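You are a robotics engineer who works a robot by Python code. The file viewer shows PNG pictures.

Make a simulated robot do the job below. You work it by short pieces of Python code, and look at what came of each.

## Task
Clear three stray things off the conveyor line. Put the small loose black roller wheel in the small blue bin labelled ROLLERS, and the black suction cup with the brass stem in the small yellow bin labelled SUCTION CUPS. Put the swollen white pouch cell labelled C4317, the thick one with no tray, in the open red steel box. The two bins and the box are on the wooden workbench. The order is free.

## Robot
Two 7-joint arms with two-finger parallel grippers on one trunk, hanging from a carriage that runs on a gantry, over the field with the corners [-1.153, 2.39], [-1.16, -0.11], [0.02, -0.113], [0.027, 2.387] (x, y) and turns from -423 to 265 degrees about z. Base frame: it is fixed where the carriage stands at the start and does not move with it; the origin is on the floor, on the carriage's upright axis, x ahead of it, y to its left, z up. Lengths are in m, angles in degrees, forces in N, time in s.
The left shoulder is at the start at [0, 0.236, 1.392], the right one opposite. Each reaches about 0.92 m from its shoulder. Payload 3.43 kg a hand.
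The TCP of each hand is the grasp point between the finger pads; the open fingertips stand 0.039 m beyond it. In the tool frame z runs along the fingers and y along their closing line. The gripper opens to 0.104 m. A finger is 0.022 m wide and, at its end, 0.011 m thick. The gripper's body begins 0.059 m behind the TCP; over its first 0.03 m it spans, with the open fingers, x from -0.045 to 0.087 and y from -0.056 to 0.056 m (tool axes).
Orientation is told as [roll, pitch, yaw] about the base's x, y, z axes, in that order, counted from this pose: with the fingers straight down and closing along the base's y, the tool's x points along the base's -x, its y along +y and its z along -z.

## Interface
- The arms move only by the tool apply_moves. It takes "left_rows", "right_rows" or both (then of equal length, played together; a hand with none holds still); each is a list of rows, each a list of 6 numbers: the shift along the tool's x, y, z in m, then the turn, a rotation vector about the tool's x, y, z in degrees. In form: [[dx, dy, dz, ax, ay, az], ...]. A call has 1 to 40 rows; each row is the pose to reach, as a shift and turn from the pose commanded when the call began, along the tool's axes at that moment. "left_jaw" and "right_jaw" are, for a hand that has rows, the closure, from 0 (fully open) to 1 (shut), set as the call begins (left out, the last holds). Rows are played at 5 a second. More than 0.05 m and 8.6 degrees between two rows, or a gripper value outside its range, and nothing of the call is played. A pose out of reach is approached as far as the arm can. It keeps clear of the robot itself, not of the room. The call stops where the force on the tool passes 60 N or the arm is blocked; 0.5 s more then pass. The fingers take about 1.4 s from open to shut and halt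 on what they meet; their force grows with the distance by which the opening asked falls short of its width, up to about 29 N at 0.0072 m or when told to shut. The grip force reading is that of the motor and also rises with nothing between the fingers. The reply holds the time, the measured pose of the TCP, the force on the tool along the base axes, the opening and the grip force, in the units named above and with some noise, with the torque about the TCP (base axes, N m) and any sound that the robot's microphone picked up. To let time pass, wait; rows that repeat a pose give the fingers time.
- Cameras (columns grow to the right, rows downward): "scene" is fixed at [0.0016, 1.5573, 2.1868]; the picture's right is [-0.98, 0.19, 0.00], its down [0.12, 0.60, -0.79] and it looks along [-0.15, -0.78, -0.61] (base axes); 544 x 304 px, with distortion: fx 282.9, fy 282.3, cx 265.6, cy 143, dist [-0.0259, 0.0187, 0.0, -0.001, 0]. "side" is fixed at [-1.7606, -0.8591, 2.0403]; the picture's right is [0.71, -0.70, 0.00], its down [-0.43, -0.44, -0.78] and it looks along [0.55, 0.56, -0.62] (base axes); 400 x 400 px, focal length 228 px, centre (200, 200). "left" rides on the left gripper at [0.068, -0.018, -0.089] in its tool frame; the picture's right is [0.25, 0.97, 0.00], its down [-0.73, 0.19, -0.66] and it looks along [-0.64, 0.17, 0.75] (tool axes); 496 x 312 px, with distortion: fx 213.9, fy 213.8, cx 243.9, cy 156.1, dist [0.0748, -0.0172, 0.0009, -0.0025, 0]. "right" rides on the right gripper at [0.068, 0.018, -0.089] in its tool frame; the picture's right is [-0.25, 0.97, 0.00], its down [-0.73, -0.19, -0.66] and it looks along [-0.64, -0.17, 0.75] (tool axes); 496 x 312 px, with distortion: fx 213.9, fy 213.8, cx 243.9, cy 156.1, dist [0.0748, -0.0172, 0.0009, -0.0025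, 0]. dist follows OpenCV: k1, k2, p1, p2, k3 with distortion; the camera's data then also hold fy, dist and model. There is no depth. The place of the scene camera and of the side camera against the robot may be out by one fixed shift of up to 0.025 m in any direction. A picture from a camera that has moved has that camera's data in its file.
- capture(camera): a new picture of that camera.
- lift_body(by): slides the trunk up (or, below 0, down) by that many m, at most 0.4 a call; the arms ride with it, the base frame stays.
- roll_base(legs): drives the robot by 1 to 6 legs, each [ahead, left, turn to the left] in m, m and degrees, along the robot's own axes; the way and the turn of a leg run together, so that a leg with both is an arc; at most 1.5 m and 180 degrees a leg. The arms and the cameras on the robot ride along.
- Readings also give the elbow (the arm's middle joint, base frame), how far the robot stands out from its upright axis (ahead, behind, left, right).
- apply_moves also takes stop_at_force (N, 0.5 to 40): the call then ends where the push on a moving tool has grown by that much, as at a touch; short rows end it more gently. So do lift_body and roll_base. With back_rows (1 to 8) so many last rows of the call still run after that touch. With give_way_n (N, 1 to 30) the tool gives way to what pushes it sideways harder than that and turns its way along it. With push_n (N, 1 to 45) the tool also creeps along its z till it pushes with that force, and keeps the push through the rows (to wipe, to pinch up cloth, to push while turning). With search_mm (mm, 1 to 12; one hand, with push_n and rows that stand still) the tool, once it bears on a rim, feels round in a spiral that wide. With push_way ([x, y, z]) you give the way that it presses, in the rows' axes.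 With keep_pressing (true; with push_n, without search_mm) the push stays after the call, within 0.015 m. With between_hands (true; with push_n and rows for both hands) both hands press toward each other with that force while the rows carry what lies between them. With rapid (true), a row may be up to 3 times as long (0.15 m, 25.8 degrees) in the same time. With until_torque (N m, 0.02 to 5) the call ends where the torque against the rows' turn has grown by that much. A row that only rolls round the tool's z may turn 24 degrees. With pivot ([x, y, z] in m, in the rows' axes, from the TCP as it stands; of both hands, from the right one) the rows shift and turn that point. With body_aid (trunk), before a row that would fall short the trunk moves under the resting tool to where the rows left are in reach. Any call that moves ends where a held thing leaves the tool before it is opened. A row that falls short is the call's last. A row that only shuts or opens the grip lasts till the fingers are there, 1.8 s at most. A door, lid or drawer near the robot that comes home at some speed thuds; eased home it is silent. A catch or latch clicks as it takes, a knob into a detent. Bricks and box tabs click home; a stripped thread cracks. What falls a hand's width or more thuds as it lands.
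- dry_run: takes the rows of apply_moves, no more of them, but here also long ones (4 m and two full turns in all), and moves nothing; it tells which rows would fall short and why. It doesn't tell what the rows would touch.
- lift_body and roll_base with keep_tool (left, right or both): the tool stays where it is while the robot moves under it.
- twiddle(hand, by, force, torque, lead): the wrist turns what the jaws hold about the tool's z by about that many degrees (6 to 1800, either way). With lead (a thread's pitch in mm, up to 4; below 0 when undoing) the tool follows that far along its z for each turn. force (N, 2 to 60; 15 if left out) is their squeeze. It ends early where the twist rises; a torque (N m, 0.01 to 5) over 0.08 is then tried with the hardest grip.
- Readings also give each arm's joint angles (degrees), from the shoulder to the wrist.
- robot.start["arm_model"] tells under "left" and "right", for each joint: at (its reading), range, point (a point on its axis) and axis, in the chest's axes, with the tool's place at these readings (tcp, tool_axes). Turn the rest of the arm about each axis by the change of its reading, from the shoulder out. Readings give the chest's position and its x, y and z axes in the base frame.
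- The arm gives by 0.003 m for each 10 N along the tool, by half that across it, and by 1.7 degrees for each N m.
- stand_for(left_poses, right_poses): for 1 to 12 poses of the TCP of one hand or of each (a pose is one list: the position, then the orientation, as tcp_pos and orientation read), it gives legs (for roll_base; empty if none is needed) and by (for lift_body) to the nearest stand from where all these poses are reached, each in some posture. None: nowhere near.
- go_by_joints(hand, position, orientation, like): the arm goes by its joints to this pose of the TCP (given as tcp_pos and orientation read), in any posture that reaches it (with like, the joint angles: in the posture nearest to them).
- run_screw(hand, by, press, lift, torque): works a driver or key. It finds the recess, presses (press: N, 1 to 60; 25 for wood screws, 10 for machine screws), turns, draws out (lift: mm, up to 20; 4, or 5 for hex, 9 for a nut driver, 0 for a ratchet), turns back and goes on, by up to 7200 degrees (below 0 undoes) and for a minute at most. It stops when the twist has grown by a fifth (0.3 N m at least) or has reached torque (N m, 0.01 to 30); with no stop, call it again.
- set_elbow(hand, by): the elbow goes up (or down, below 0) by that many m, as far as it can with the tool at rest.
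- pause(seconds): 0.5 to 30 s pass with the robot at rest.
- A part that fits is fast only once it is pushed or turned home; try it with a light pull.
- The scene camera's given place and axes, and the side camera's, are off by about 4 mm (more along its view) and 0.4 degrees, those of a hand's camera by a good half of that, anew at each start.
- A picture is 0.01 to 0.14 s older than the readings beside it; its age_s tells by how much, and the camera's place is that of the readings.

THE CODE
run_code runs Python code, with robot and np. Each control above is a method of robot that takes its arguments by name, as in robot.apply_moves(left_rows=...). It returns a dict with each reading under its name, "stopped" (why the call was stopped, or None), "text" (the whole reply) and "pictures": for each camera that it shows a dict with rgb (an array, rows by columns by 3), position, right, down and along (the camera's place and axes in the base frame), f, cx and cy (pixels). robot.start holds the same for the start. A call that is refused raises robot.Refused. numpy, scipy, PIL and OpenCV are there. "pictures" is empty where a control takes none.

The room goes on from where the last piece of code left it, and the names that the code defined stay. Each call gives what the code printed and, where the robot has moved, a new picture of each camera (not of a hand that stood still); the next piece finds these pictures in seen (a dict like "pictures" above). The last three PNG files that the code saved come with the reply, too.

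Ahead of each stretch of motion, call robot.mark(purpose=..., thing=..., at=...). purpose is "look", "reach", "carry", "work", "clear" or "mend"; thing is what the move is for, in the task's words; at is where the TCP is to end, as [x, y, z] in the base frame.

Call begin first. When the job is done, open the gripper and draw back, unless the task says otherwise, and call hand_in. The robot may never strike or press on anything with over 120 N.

Request:
begin()

```text
The code runs in /workdir/runs/start0.
clock: 0.0
left_tcp_pos: [0.5085, 0.1451, 1.1134]
left_orientation: [0.0, -0.1, 0.0]
left_contact_force: [0.0, 0.1, 0.9]
left_moment: [-0.02, -0.04, -0.03]
left_gripper_width: 0.104
left_grasp_force: 0.1
left_joint angles: [-10.1, 2.8, 57.8, 57.4, 105.8, 163.9, 115.9]
left_elbow: [0.166, 0.2075, 1.185]
right_tcp_pos: [0.459, -0.2587, 1.1594]
right_orientation: [0.0, 0.1, 0.1]
right_contact_force: [0.1, -0.6, -0.2]
right_moment: [-0.01, 0.02, 0.02]
right_gripper_width: 0.1042
right_grasp_force: 0.0
right_joint angles: [2.8, -20.5, 93.8, 44.8, 105.8, 163.9, 103.0]
right_elbow: [0.1086, -0.2441, 1.2315]
trunk travel left (down, up): [-0.405, 0.235]
robot x, y, heading: [-0.0007, 0.0004, -0.0]
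stands out: [0.571, 0.126, 0.318, 0.324]
chest position: [-0.0007, -0.0002, 1.3929]
chest axes: [[1.0, 0.0, 0.0], [0.0, 1.0, 0.0], [0.0, 0.0, 1.0]]
at 0 s; pictures: scene, right, left, side
```

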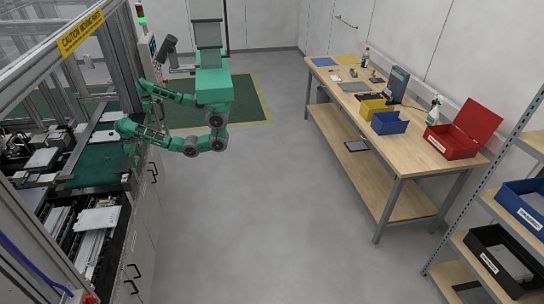

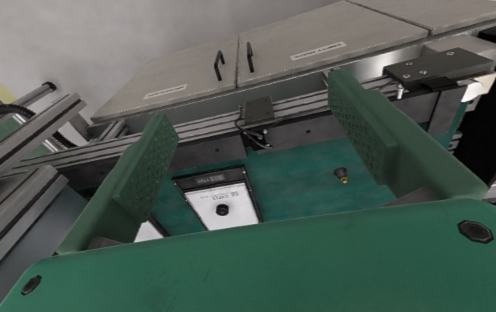

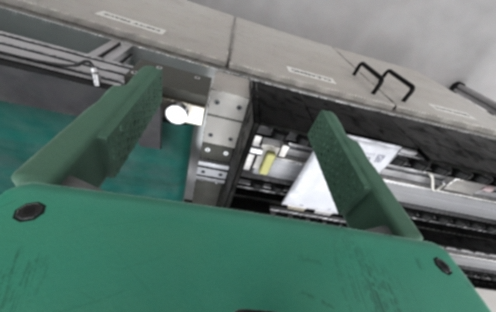

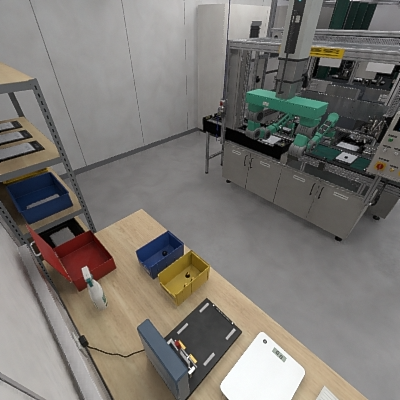

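```python
import cv2, json
from PIL import Image
S=robot.start
print(S.keys())
print(S['text'])
print(S['arm_model'])
for k,p in S['pictures'].items():
    print(k,{a:(b if a!='rgb' else b.shape) for a,b in p.items()})
def save(p,name,s=3,box=None):
    im=p['rgb'] if isinstance(p,dict) else p
    if box: im=im[box[1]:box[3],box[0]:box[2]]
    Image.fromarray(im).resize((int(im.shape[1]*s),int(im.shape[0]*s)),Image.BICUBIC).save(name)
P0=S['pictures']
save(P0['scene'],'a.png',3);save(P0['side'],'b.png',3);save(P0['right'],'c.png',3)
```

```text
dict_keys(['stopped', 'text', 'clock', 'left_tcp_pos', 'left_orientation', 'left_contact_force', 'left_moment', 'left_gripper_width', 'left_grasp_force', 'left_joint angles', 'left_elbow', 'right_tcp_pos', 'right_orientation', 'right_contact_force', 'right_moment', 'right_gripper_width', 'right_grasp_force', 'right_joint angles', 'right_elbow', 'trunk travel left (down, up)', 'robot x, y, heading', 'stands out', 'chest position', 'chest axes', 'pictures', 'arm_model'])
clock: 0.0
left_tcp_pos: [0.5085, 0.1451, 1.1134]
left_orientation: [0.0, -0.1, 0.0]
left_contact_force: [0.0, 0.1, 0.9]
left_moment: [-0.02, -0.04, -0.03]
left_gripper_width: 0.104
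left_grasp_force: 0.1
left_joint angles: [-10.1, 2.8, 57.8, 57.4, 105.8, 163.9, 115.9]
left_elbow: [0.166, 0.2075, 1.185]
right_tcp_pos: [0.459, -0.2587, 1.1594]
right_orientation: [0.0, 0.1, 0.1]
right_contact_force: [0.1, -0.6, -0.2]
right_moment: [-0.01, 0.02, 0.02]
right_gripper_width: 0.1042
right_grasp_force: 0.0
right_joint angles: [2.8, -20.5, 93.8, 44.8, 105.8, 163.9, 103.0]
right_elbow: [0.1086, -0.2441, 1.2315]
trunk travel left (down, up): [-0.405, 0.235]
robot x, y, heading: [-0.0007, 0.0004, -0.0]
stands out: [0.571, 0.126, 0.318, 0.324]
chest position: [-0.0007, -0.0002, 1.3929]
chest axes: [[1.0, 0.0, 0.0], [0.0, 1.0, 0.0], [0.0, 0.0, 1.0]]
{'left': {'at': [-10.09, 2.85, 57.83, 57.37, 105.82, 163.86, 115.92], 'range': [[-107.0, 107.0], [-66.0, 124.0], [-26.0, 95.0], [2.0, 147.0], [-164.0, 164.0], [-164.0, 164.0], [-172.0, 172.0]], 'point': [[0.0, 0.2359, 0.1028], [0.0, 0.2359, 0.0], [0.0079, 0.2345, -0.1615], [0.1648, 0.2066, -0.208], [0.2869, 0.1848, -0.1844], [0.5094, 0.1452, -0.064], [0.5094, 0.1452, -0.134]], 'axis': [[0.0, 0.0, 1.0], [-0.1753, -0.9845, 0.0], [-0.1753, -0.9845, 0.0], [-0.1753, -0.9845, 0.0], [-0.8689, 0.1547, -0.4701], [-0.7788, 0.3785, 0.5002], [0.0, 0.0, 1.0]], 'slides': [False, False, False, False, False, False, False], 'tcp': [0.5094, 0.1452, -0.2785], 'tool_axes': [[-1.0, 0.0, 0.0], [0.0, 1.0, 0.0], [0.0, 0.0, -1.0]]}, 'right': {'at': [2.8, -20.55, 93.78, 44.82, 105.82, 163.86, 103.03], 'range': [[-107.0, 107.0], [-66.0, 124.0], [-26.0, 95.0], [2.0, 147.0], [-164.0, 164.0], [-164.0, 164.0], [-172.0, 172.0]], 'point': [[0.0, -0.2359, 0.1028], [0.0, -0.2359, 0.0], [-0.0567, -0.2331, -0.1514], [0.1088, -0.2412, -0.1621], [0.2326, -0.2473, -0.1386], [0.4583, -0.2583, -0.0182], [0.4584, -0.2583, -0.0882]], 'axis': [[0.0, 0.0, -1.0], [-0.0489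, -0.9988, 0.0], [-0.0489, -0.9988, 0.0], [-0.0489, -0.9988, 0.0], [0.8815, -0.0431, 0.4702], [0.8437, 0.195, -0.5001], [0.0001, -0.0001, -1.0]], 'slides': [False, False, False, False, False, False, False], 'tcp': [0.4584, -0.2584, -0.2326], 'tool_axes': [[-1.0, 0.0002, -0.0001], [0.0002, 1.0, -0.0001], [0.0001, -0.0001, -1.0]]}}
scene {'position': array([1.6000e-03, 1.5573e+00, 2.1868e+00]), 'right': array([-0.9819,  0.1892,  0.    ]), 'down': array([ 0.1155,  0.5993, -0.7921]), 'along': array([-0.1499, -0.7778, -0.6103]), 'f': 282.9, 'cx': 265.6, 'cy': 143.0, 'fy': 282.3, 'dist': array([-0.0259,  0.0187,  0.    , -0.001 ,  0.    ]), 'model': 'radial', 'age_s': 0.044, 'rgb': (304, 544, 3)}
right {'position': array([ 0.3894, -0.24  ,  1.2478]), 'right': array([0.2546, 0.9671, 0.0013]), 'down': array([ 0.7288, -0.1927,  0.6569]), 'along': array([ 0.6355, -0.1662, -0.754 ]), 'f': 213.9, 'cx': 243.9, 'cy': 156.1, 'fy': 213.8, 'dist': array([ 0.0748, -0.0172,  0.0009, -0.0025,  0.    ]), 'model': 'radial', 'age_s': 0.04, 'rgb': (312, 496, 3)}
left {'position': array([0.4417, 0.1275, 1.2023]), 'right': array([-2.534e-01,  9.674e-01, -8.000e-04]), 'down': array([0.7287, 0.1914, 0.6575]), 'along': array([ 0.6362,  0.1661, -0.7534]), 'f': 213.9, 'cx': 243.9, 'cy': 156.1, 'fy': 213.8, 'dist': array([ 0.0748, -0.0172,  0.0009, -0.0025,  0.    ]), 'model': 'radial', 'age_s': 0.04, 'rgb': (312, 496, 3)}
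side {'position': array([-1.7606, -0.8591,  2.0403]), 'right': array([ 0.7143, -0.6998,  0.    ]), 'down': array([-0.4336, -0.4426, -0.7849]), 'along': array([ 0.5493,  0.5607, -0.6196]), 'f': 228.1, 'cx': 200.0, 'cy': 200.0, 'age_s': 0.035, 'rgb': (400, 400, 3)}
at 0 s; pictures: a.png, b.png, c.png
```

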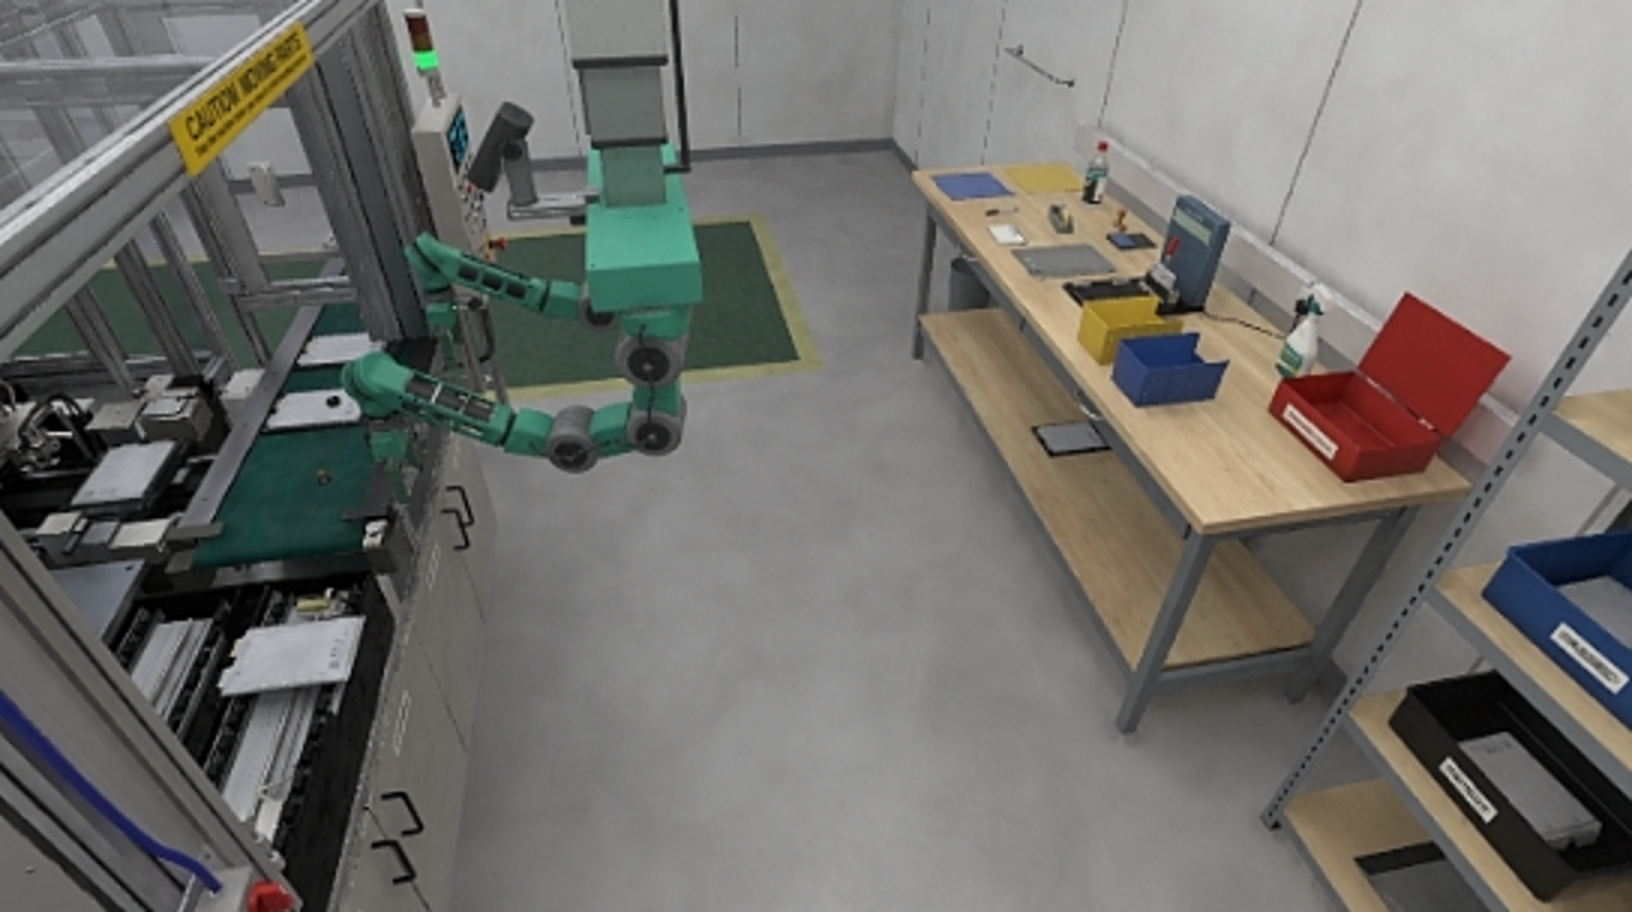

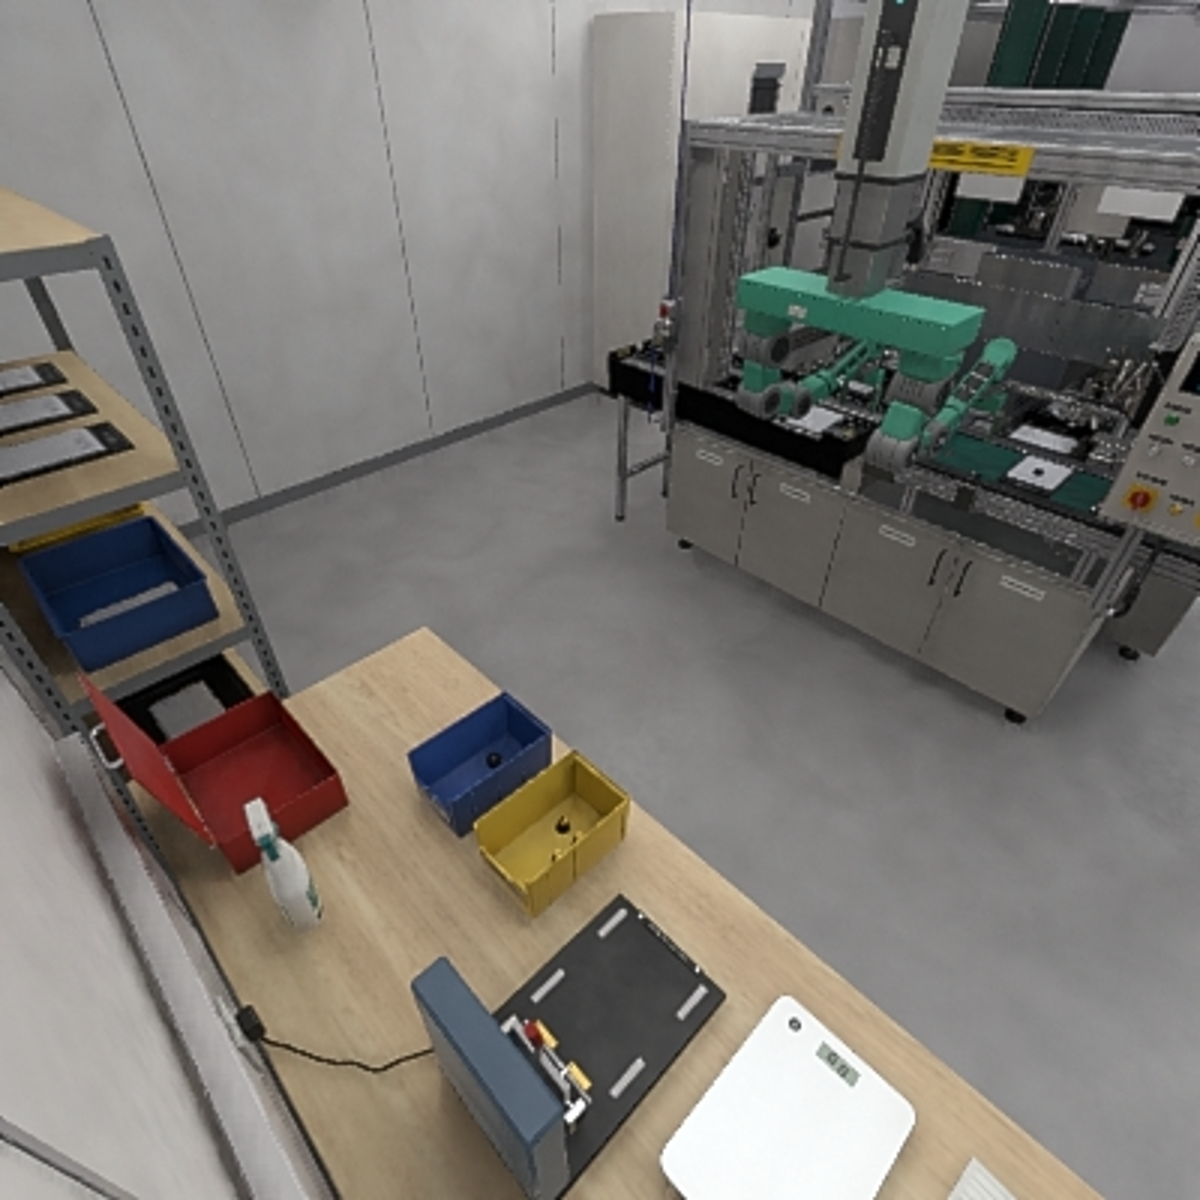

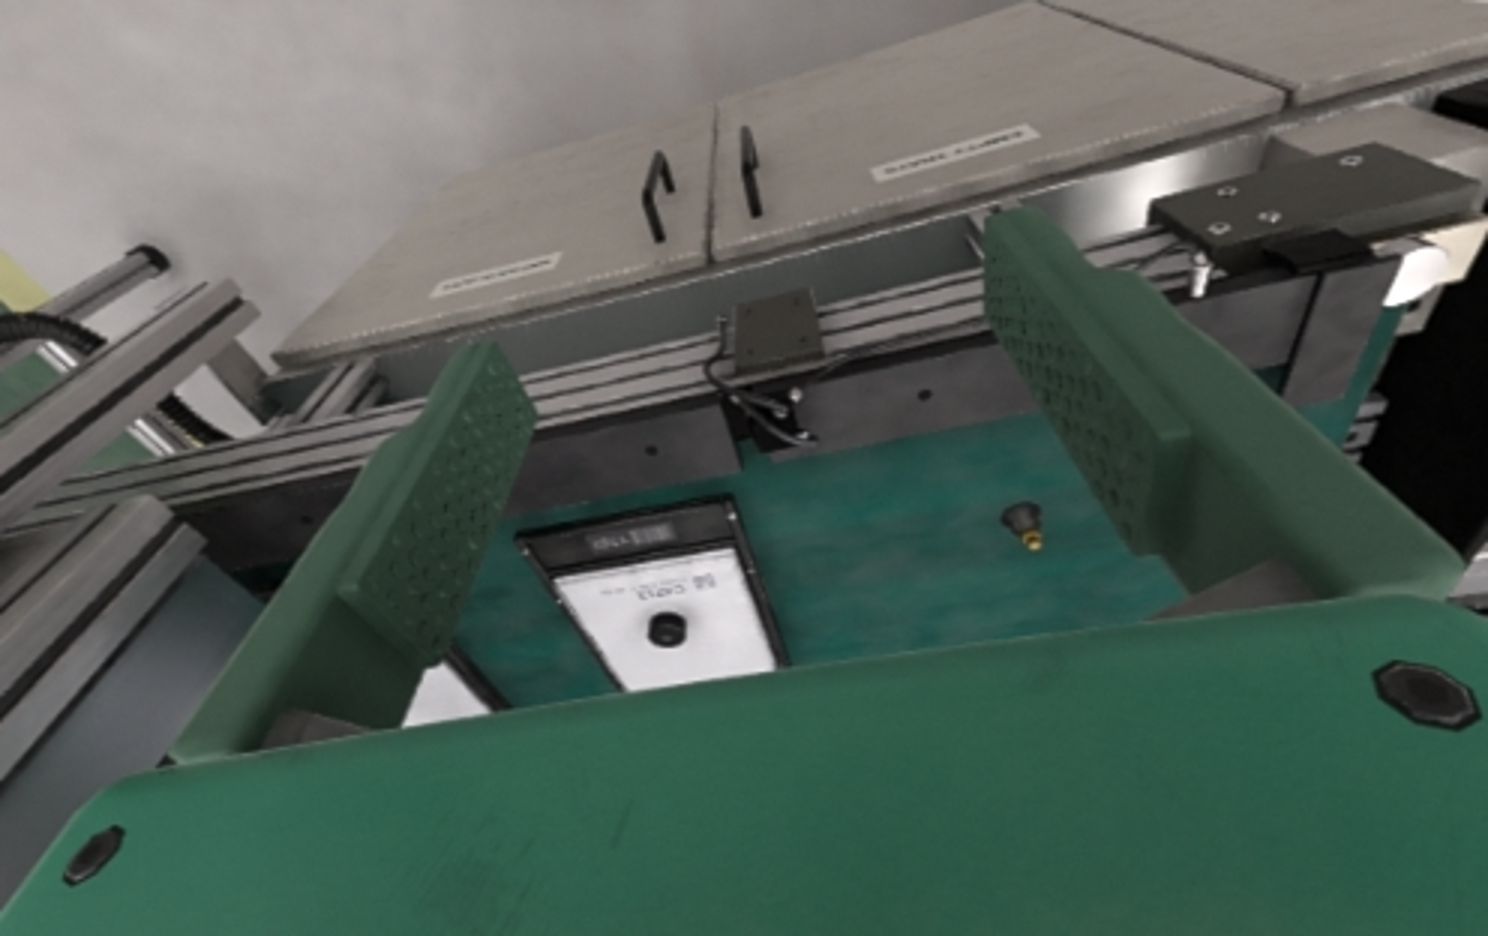

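```python
def cap(cam,n=4):
    ims=[];
    for i in range(n):
        r=robot.capture(camera=cam); p=r['pictures'][cam]; ims.append(p['rgb'].astype(float))
    p=dict(p); p['rgb']=np.clip(np.mean(ims,0),0,255).astype(np.uint8); return p
A={c:cap(c,6) for c in ['scene','side','left','right']}
save(A['left'],'a.png',3);save(A['scene'],'b.png',7,(0,90,180,270));save(A['right'],'c.png',6,(150,130,400,250))
print(robot.capture(camera='left')['clock'] if 'clock' in robot.capture(camera='left') else '')
```

```text
at 0 s; pictures: a.png, b.png, c.png
```

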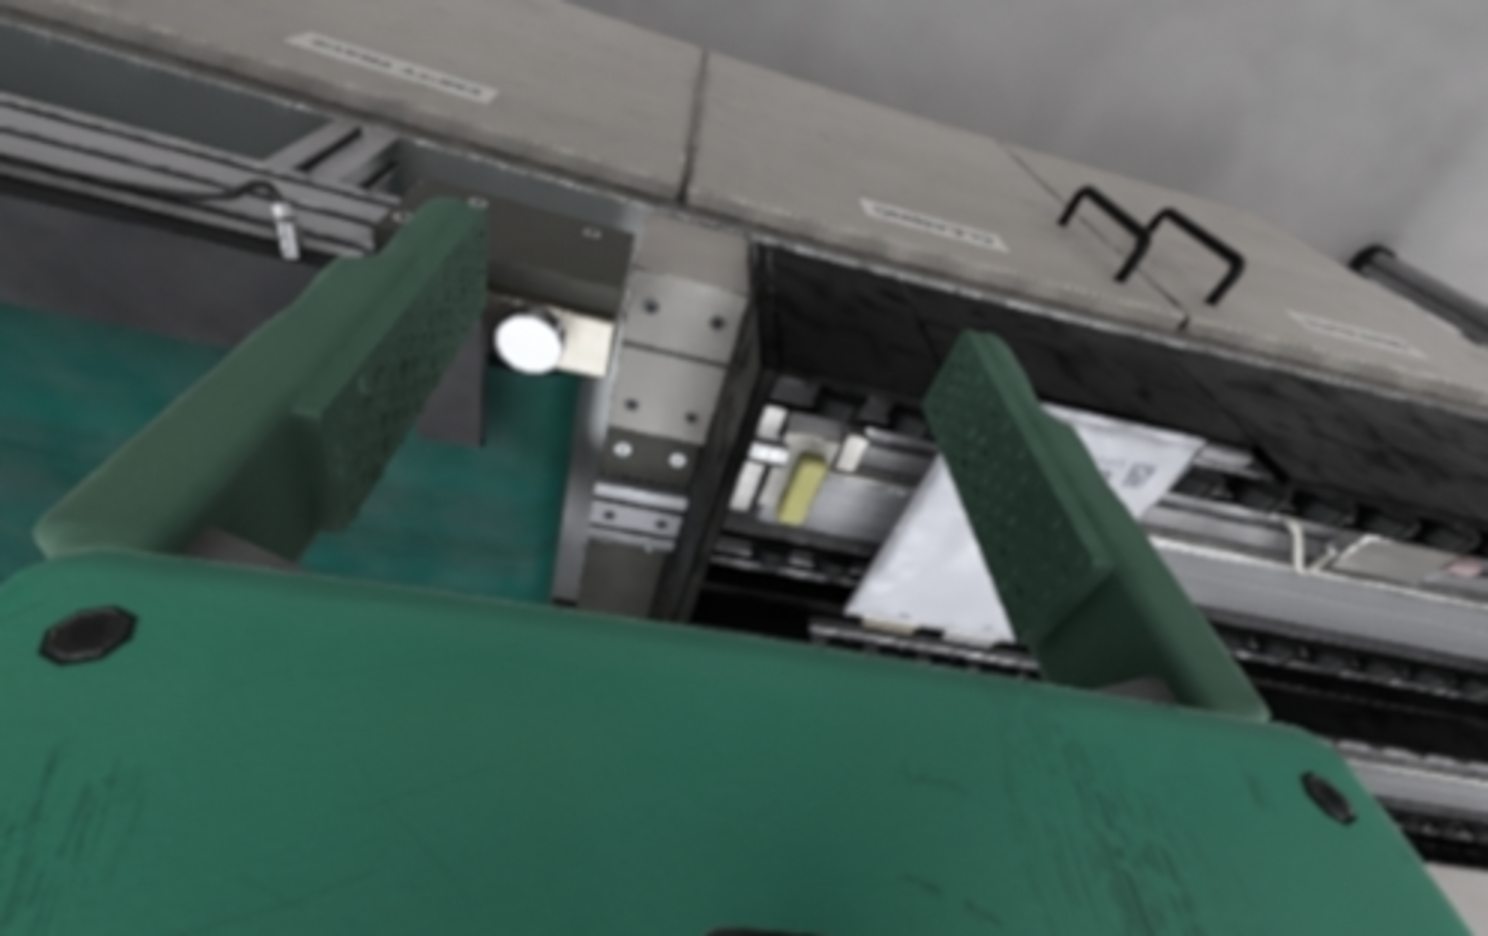

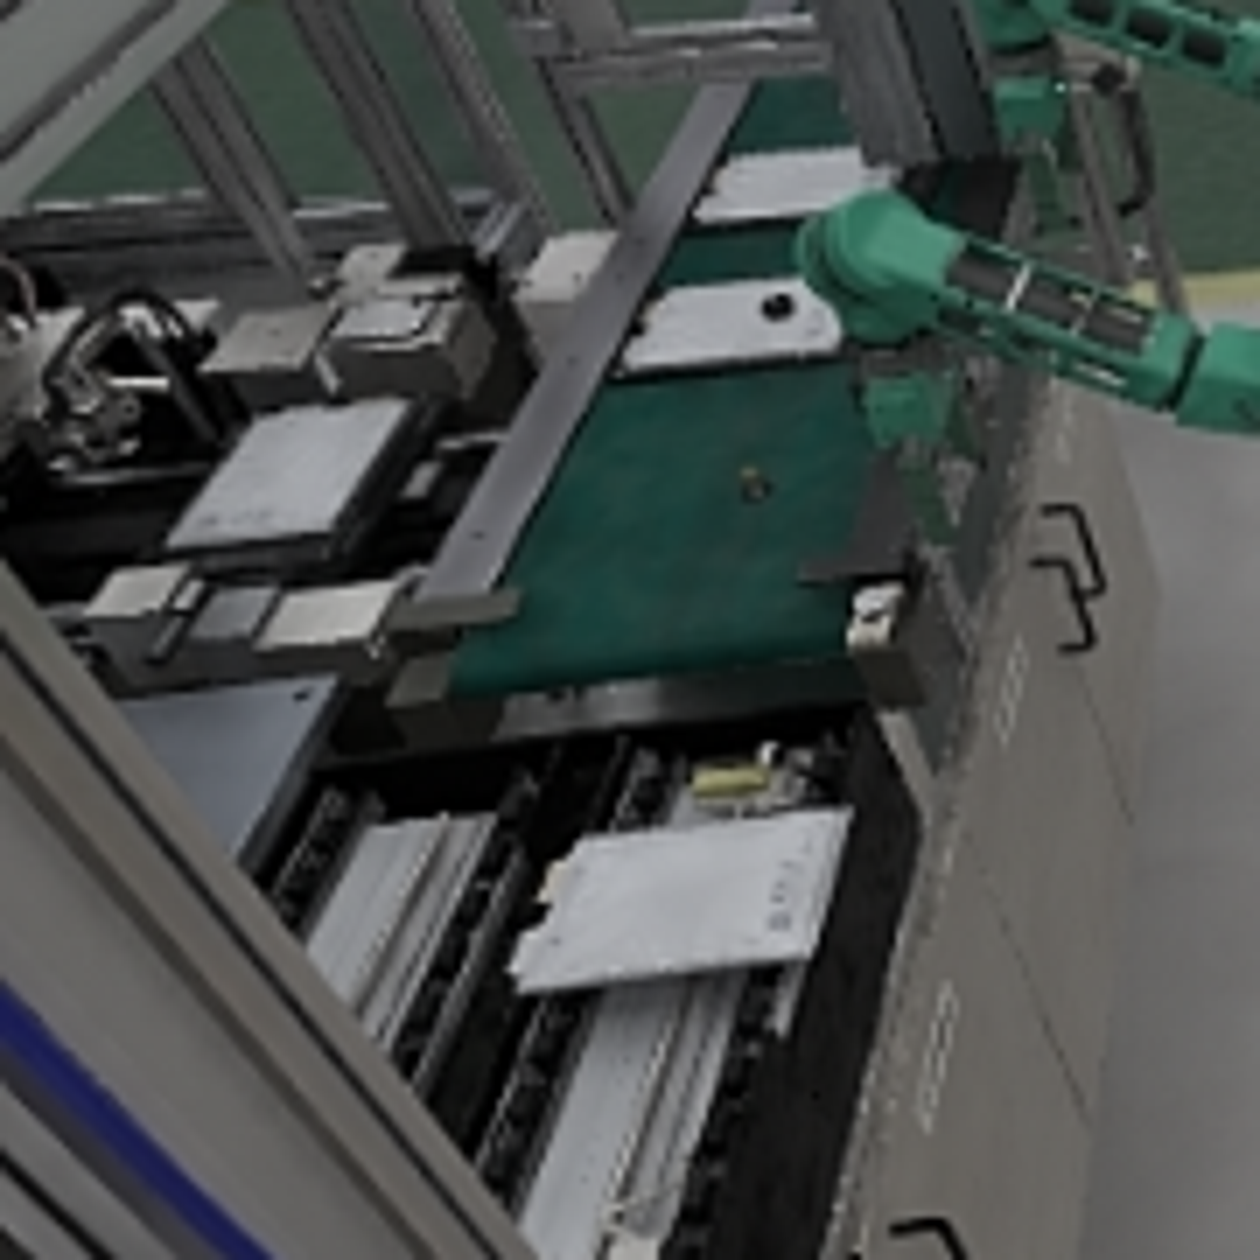

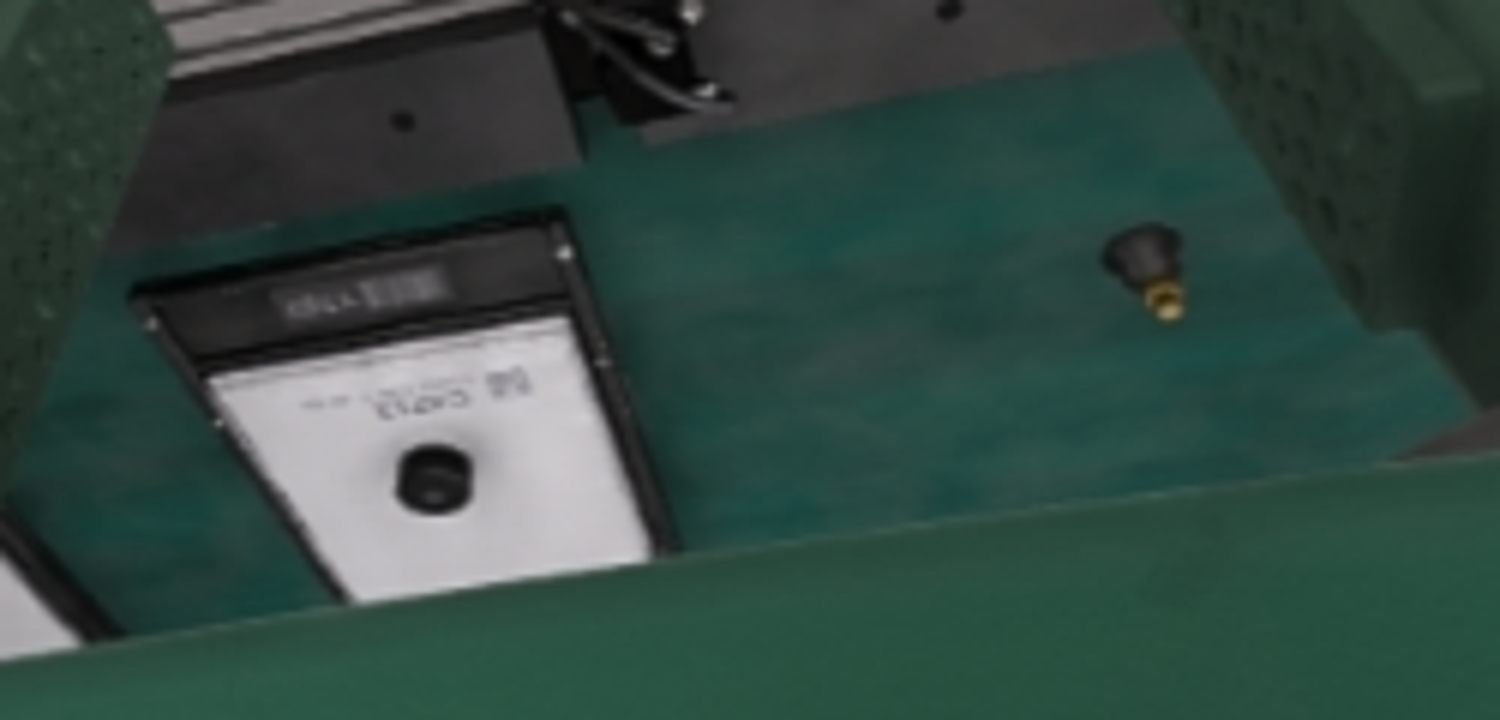

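```python
np.set_printoptions(precision=4,suppress=True,linewidth=150)
def KD(p):
    K=np.array([[p['f'],0,p['cx']],[0,p.get('fy',p['f']),p['cy']],[0,0,1.]]); D=np.array(p.get('dist',np.zeros(5)),float); return K,D
def Rm(p): return np.array([p['right'],p['down'],p['along']],float)
def ray(p,u,v):
    K,D=KD(p); xy=cv2.undistortPoints(np.array([[[u,v]]],float),K,D)[0,0]
    d=Rm(p).T@np.array([xy[0],xy[1],1]); return np.array(p['position'],float),d/np.linalg.norm(d)
def onz(p,u,v,z):
    o,d=ray(p,u,v); return o+d*(z-o[2])/d[2]
def proj(p,X):
    K,D=KD(p); X=np.atleast_2d(np.array(X,float)); c=(X-p['position'])@Rm(p).T
    return cv2.projectPoints(c,np.zeros(3),np.zeros(3),K,D)[0][:,0]
def tri(*obs):
    M=np.zeros((3,3));b=np.zeros(3);rs=[ray(*o) for o in obs]
    for it in range(2):
        M=np.zeros((3,3));b=np.zeros(3)
        for o,d in rs:
            w=1 if it==0 else 1/np.linalg.norm(X-o)**2
            Q=(np.eye(3)-np.outer(d,d))*w;M+=Q;b+=Q@o
        X=np.linalg.solve(M,b)
    return X,[round(float(np.linalg.norm(np.cross(X-o,d))),4) for o,d in rs]
def px(u,v,s,box=(0,0)): return ((u+.5)/s-.5+box[0],(v+.5)/s-.5+box[1])
sc,sd,L,R=A['scene'],A['side'],A['left'],A['right']
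print('roller',tri((R,*px(435,480,6,(150,130))),(sc,*px(778,305,7,(0,90))),(sd,*px(1039,472,3))))
print('cup base',tri((R,*px(1143,252,6,(150,130))),(sc,*px(757,490,7,(0,90)))))
print('cup top',tri((R,*px(1168,310,6,(150,130))),(sc,*px(750,472,7,(0,90)))))
print('cell corner near+y',tri((L,*px(1204,440,3)),(sc,*px(811,958,7,(0,90)))))
print('cell corner far-y',tri((L,*px(845,613,3)),(sc,*px(580,838,7,(0,90)))))
print('white knob',tri((L,*px(528,345,3)),(sc,*px(876,603,7,(0,90))),(R,*px(1420,275,3))))
print('plate corner',tri((L,*px(483,445,3)),(sc,*px(797,579,7,(0,90)))))
print('yellow',tri((L,*px(803,490,3)),(sc,*px(731,778,7,(0,90)))))
save(sc,'a.png',8,(340,80,510,180));save(sd,'b.png',6,(10,200,230,320));save(sd,'c.png',7,(200,60,400,200))
```

```text
roller (array([ 0.8311, -0.413 ,  0.9181]), [0.0012, 0.0119, 0.0209])
cup base (array([ 0.7988, -0.1123,  0.8872]), [0.0005, 0.0079])
cup top (array([ 0.8012, -0.1125,  0.9151]), [0.0001, 0.0024])
cell corner near+y (array([0.6178, 0.479 , 0.8782]), [0.0011, 0.0142])
cell corner far-y (array([0.8369, 0.3248, 0.885 ]), [0.0006, 0.0077])
white knob (array([0.6337, 0.0703, 0.9105]), [0.0012, 0.0263, 0.0016])
plate corner (array([0.7228, 0.0429, 0.8933]), [0.0004, 0.0111])
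yellow (array([0.7381, 0.2576, 0.8599]), [0.0007, 0.0131])
at 0 s; pictures: a.png, b.png, c.png
```

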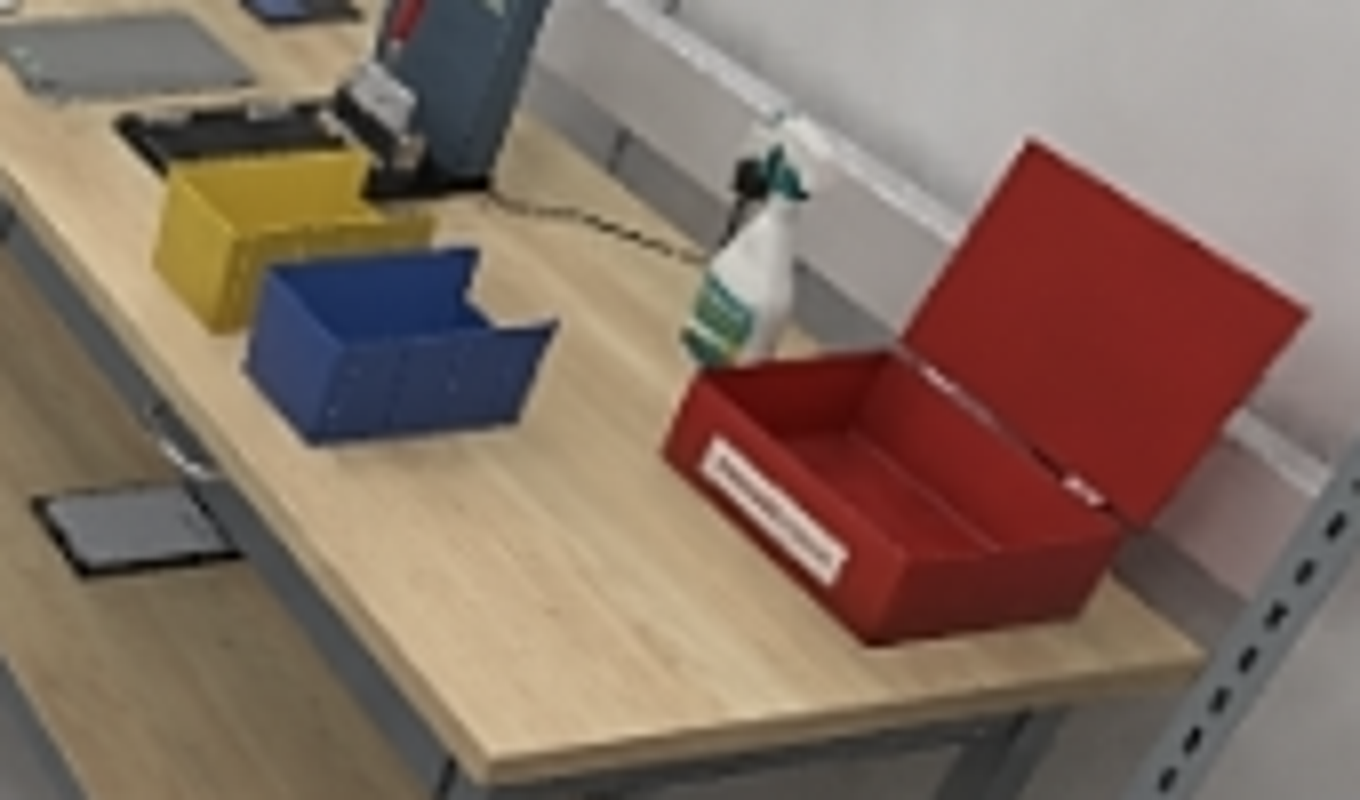

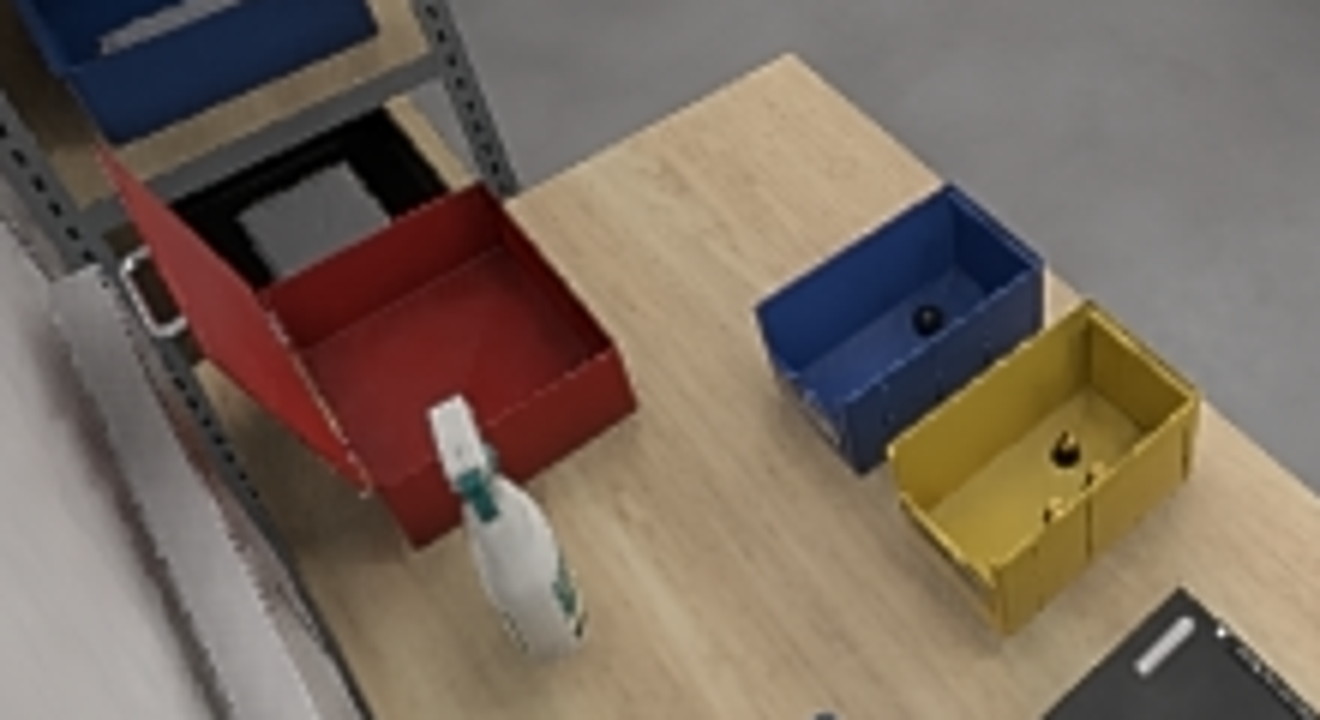

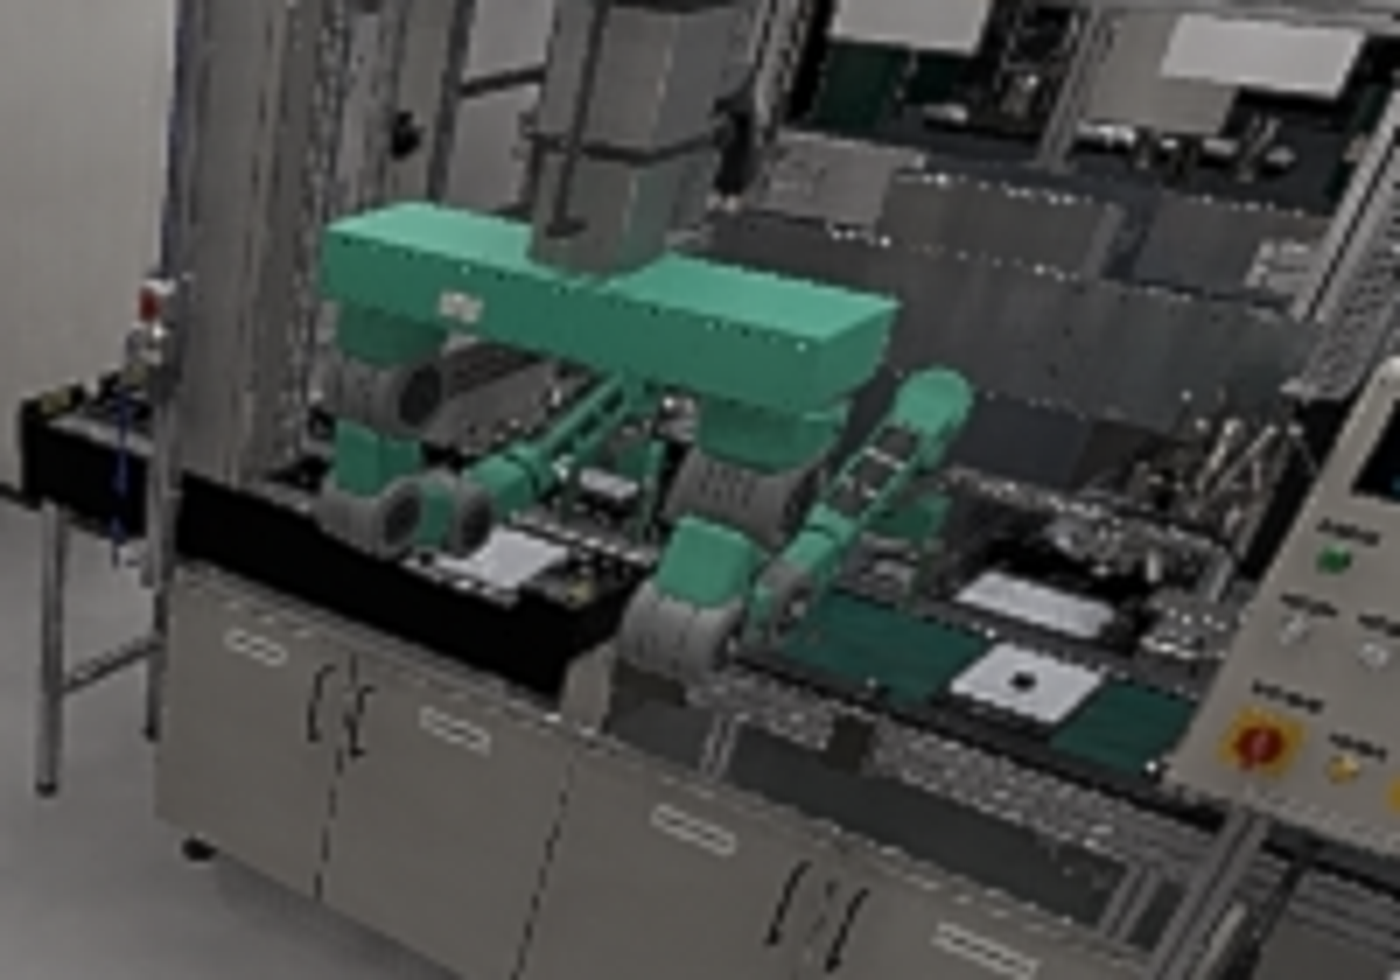

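```python
s1=lambda u,v:(sc,*px(u,v,8,(340,80))); s2=lambda u,v:(sd,*px(u,v,6,(10,200)))
pairs={'bench corner':((487,765),(790,53)),
'blue top front +y':((341,345),(950,184)),'blue top front -y':((269,266),(1043,262)),'blue top back +y':((558,319),(757,308)),'blue top back -y':((479,249),(848,402)),
'yel top front +y':((238,238),(1089,301)),'yel top front -y':((170,163),(1199,393)),'yel top back +y':((436,216),(889,447)),'yel top back -y':((366,150),(998,563)),
'red top front +y':((908,560),(484,183)),'red top front -y':((699,371),(617,345)),'red top back +y':((1127,530),(262,293)),'red top back -y':((897,348),(375,485)),
'red bot front -y':((663,456),(637,407)),'lid top +y':((1310,312),(98,148)),'lid top -y':((1031,139),(203,352))}
B={}
for k,(a,b) in pairs.items():
    B[k],e=tri(s1(*a),s2(*b)); print(k,B[k],e)
for k,uv in {'cell near -y':(852,808),'near +y':(811,958),'far +y':(515,992),'far -y':(580,838)}.items():
    print(k,onz(sc,*px(*uv,7,(0,90)),0.882))
```

```text
bench corner [-1.1344  0.4186  0.89  ] [0.0122, 0.0096]
blue top front +y [-1.2034 -0.011   1.0154] [0.0095, 0.0037]
blue top front -y [-1.2043 -0.1561  1.0145] [0.0079, 0.0025]
blue top back +y [-1.4345 -0.0132  1.0169] [0.0111, 0.0035]
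blue top back -y [-1.4331 -0.1543  1.0111] [0.0061, 0.0016]
yel top front +y [-1.2028 -0.2196  1.0098] [0.0062, 0.0019]
yel top front -y [-1.2042 -0.3668  1.0133] [0.0111, 0.0027]
yel top back +y [-1.433  -0.2182  1.0114] [0.0143, 0.0034]
yel top back -y [-1.4341 -0.3638  1.0092] [0.0119, 0.0024]
red top front +y [-1.5415  0.3491  0.9934] [0.0129, 0.0064]
red top front -y [-1.5443  0.0603  0.9929] [0.011, 0.0036]
red top back +y [-1.759   0.3504  0.997 ] [0.0156, 0.0067]
red top back -y [-1.7619  0.0641  0.9974] [0.0165, 0.0047]
red bot front -y [-1.5453  0.0632  0.8944] [0.0143, 0.005]
lid top +y [-1.8054  0.3547  1.2201] [0.0161, 0.0061]
lid top -y [-1.8084  0.0611  1.2221] [0.0227, 0.0053]
cell near -y [0.6311 0.3235 0.882 ]
near +y [0.6317 0.4765 0.882 ]
far +y [0.8496 0.4669 0.882 ]
far -y [0.8475 0.315  0.882 ]
at 0 s; pictures: none, as the robot has not moved
```

```python
print('caution -y top',tri((sc,*px(300,22,3)),(sd,*px(1032,147,3))))
print('caution -y bot',tri((sc,*px(313,62,3)),(sd,*px(1024,176,3))))
print('estop',tri((sc,*px(497,245,3)),(sd,*px(1258,745,7,(200,60)))))
print('panel top',tri((sc,*px(440,128,3)),(sd,*px(1392,368,7,(200,60)))))
print('post low',tri((sc,*px(868,165,7,(0,90))),(R,*px(265,597,3))))
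print('post low2',tri((sc,*px(990,157,7,(0,90))),(R,*px(150,497,3))))
print('left red',tri((sc,*px(270,897,3)),(sd,*px(152,303,7,(200,60)))))
for uv in [(208,378),(570,318)]: print(onz(R,*px(*uv,6,(150,130)),0.908))
for uv in [(397,480),(474,480)]: print('roller',onz(R,*px(*uv,6,(150,130)),0.918))
for uv in [(1103,260),(1183,240)]: print('cup',onz(R,*px(*uv,6,(150,130)),0.89))
from scipy.spatial.transform import Rotation as Ro, Slerp
AM=S['arm_model']
def fk(h,q):
    m=AM[h];T=np.eye(4);pts=[]
    for i in range(7):
        a=np.array(m['axis'][i]);a=a/np.linalg.norm(a);p=np.array(m['point'][i])
        pts.append(T[:3,:3]@p+T[:3,3])
        Rr=Ro.from_rotvec(a*np.radians(q[i]-m['at'][i])).as_matrix();Ti=np.eye(4);Ti[:3,:3]=Rr;Ti[:3,3]=p-Rr@p;T=T@Ti
    return np.array(pts),T[:3,:3]@m['tcp']+T[:3,3],T[:3,:3]@np.array(m['tool_axes']).T
R0=np.diag([-1.,1,-1])
def ori2R(o): return Ro.from_euler('xyz',o,degrees=True).as_matrix()@R0
def R2ori(Rt): return Ro.from_matrix(Rt@R0.T).as_euler('xyz',degrees=True)
print(ori2R([0,-30,0]))
for t in [0,15,25,30,35]:
    try: print(t,robot.stand_for(left_poses=[[0.79,-0.11,0.925,0,-t,-15]],right_poses=[[0.82,-0.413,0.945,0,-t,-5]])['text'])
    except Exception as e: print(t,e)
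def gam(p,g=0.55): return (255*(p['rgb']/255.)**g).astype(np.uint8)
save(gam(sc),'a.png',12,(40,175,150,275)); save(gam(L)[::-1,::-1].copy(),'b.png',6,(0,60,270,240)); save(gam(sd),'c.png',14,(220,115,310,175))
```

```text
caution -y top (array([ 0.5333, -0.1221,  1.865 ]), [0.0005, 0.001])
caution -y bot (array([ 0.5347, -0.1252,  1.8004]), [0.0004, 0.0007])
estop (array([ 0.3992, -0.7258,  1.1395]), [0.026, 0.0221])
panel top (array([ 0.4647, -0.6556,  1.5131]), [0.0006, 0.0006])
post low (array([ 0.8932, -0.9825,  0.7218]), [0.0371, 0.0043])
post low2 (array([ 0.7042, -0.9463,  0.7408]), [0.0443, 0.0043])
left red (array([0.4766, 1.0515, 1.2433]), [0.0001, 0.0004])
[ 0.753 -0.486  0.908]
[ 0.7563 -0.3344  0.908 ]
roller [ 0.8265 -0.4299  0.918 ]
roller [ 0.8353 -0.3979  0.918 ]
cup [ 0.7957 -0.1281  0.89  ]
cup [ 0.7918 -0.0989  0.89  ]
[[-0.866  0.     0.5  ]
 [ 0.     1.     0.   ]
 [-0.5    0.    -0.866]]
0 legs: None
by: None
15 legs: None
by: None
25 legs: None
by: None
30 legs: None
by: None
35 legs: None
by: None
at 0 s; pictures: scene, side, a.png, b.png, c.png
```

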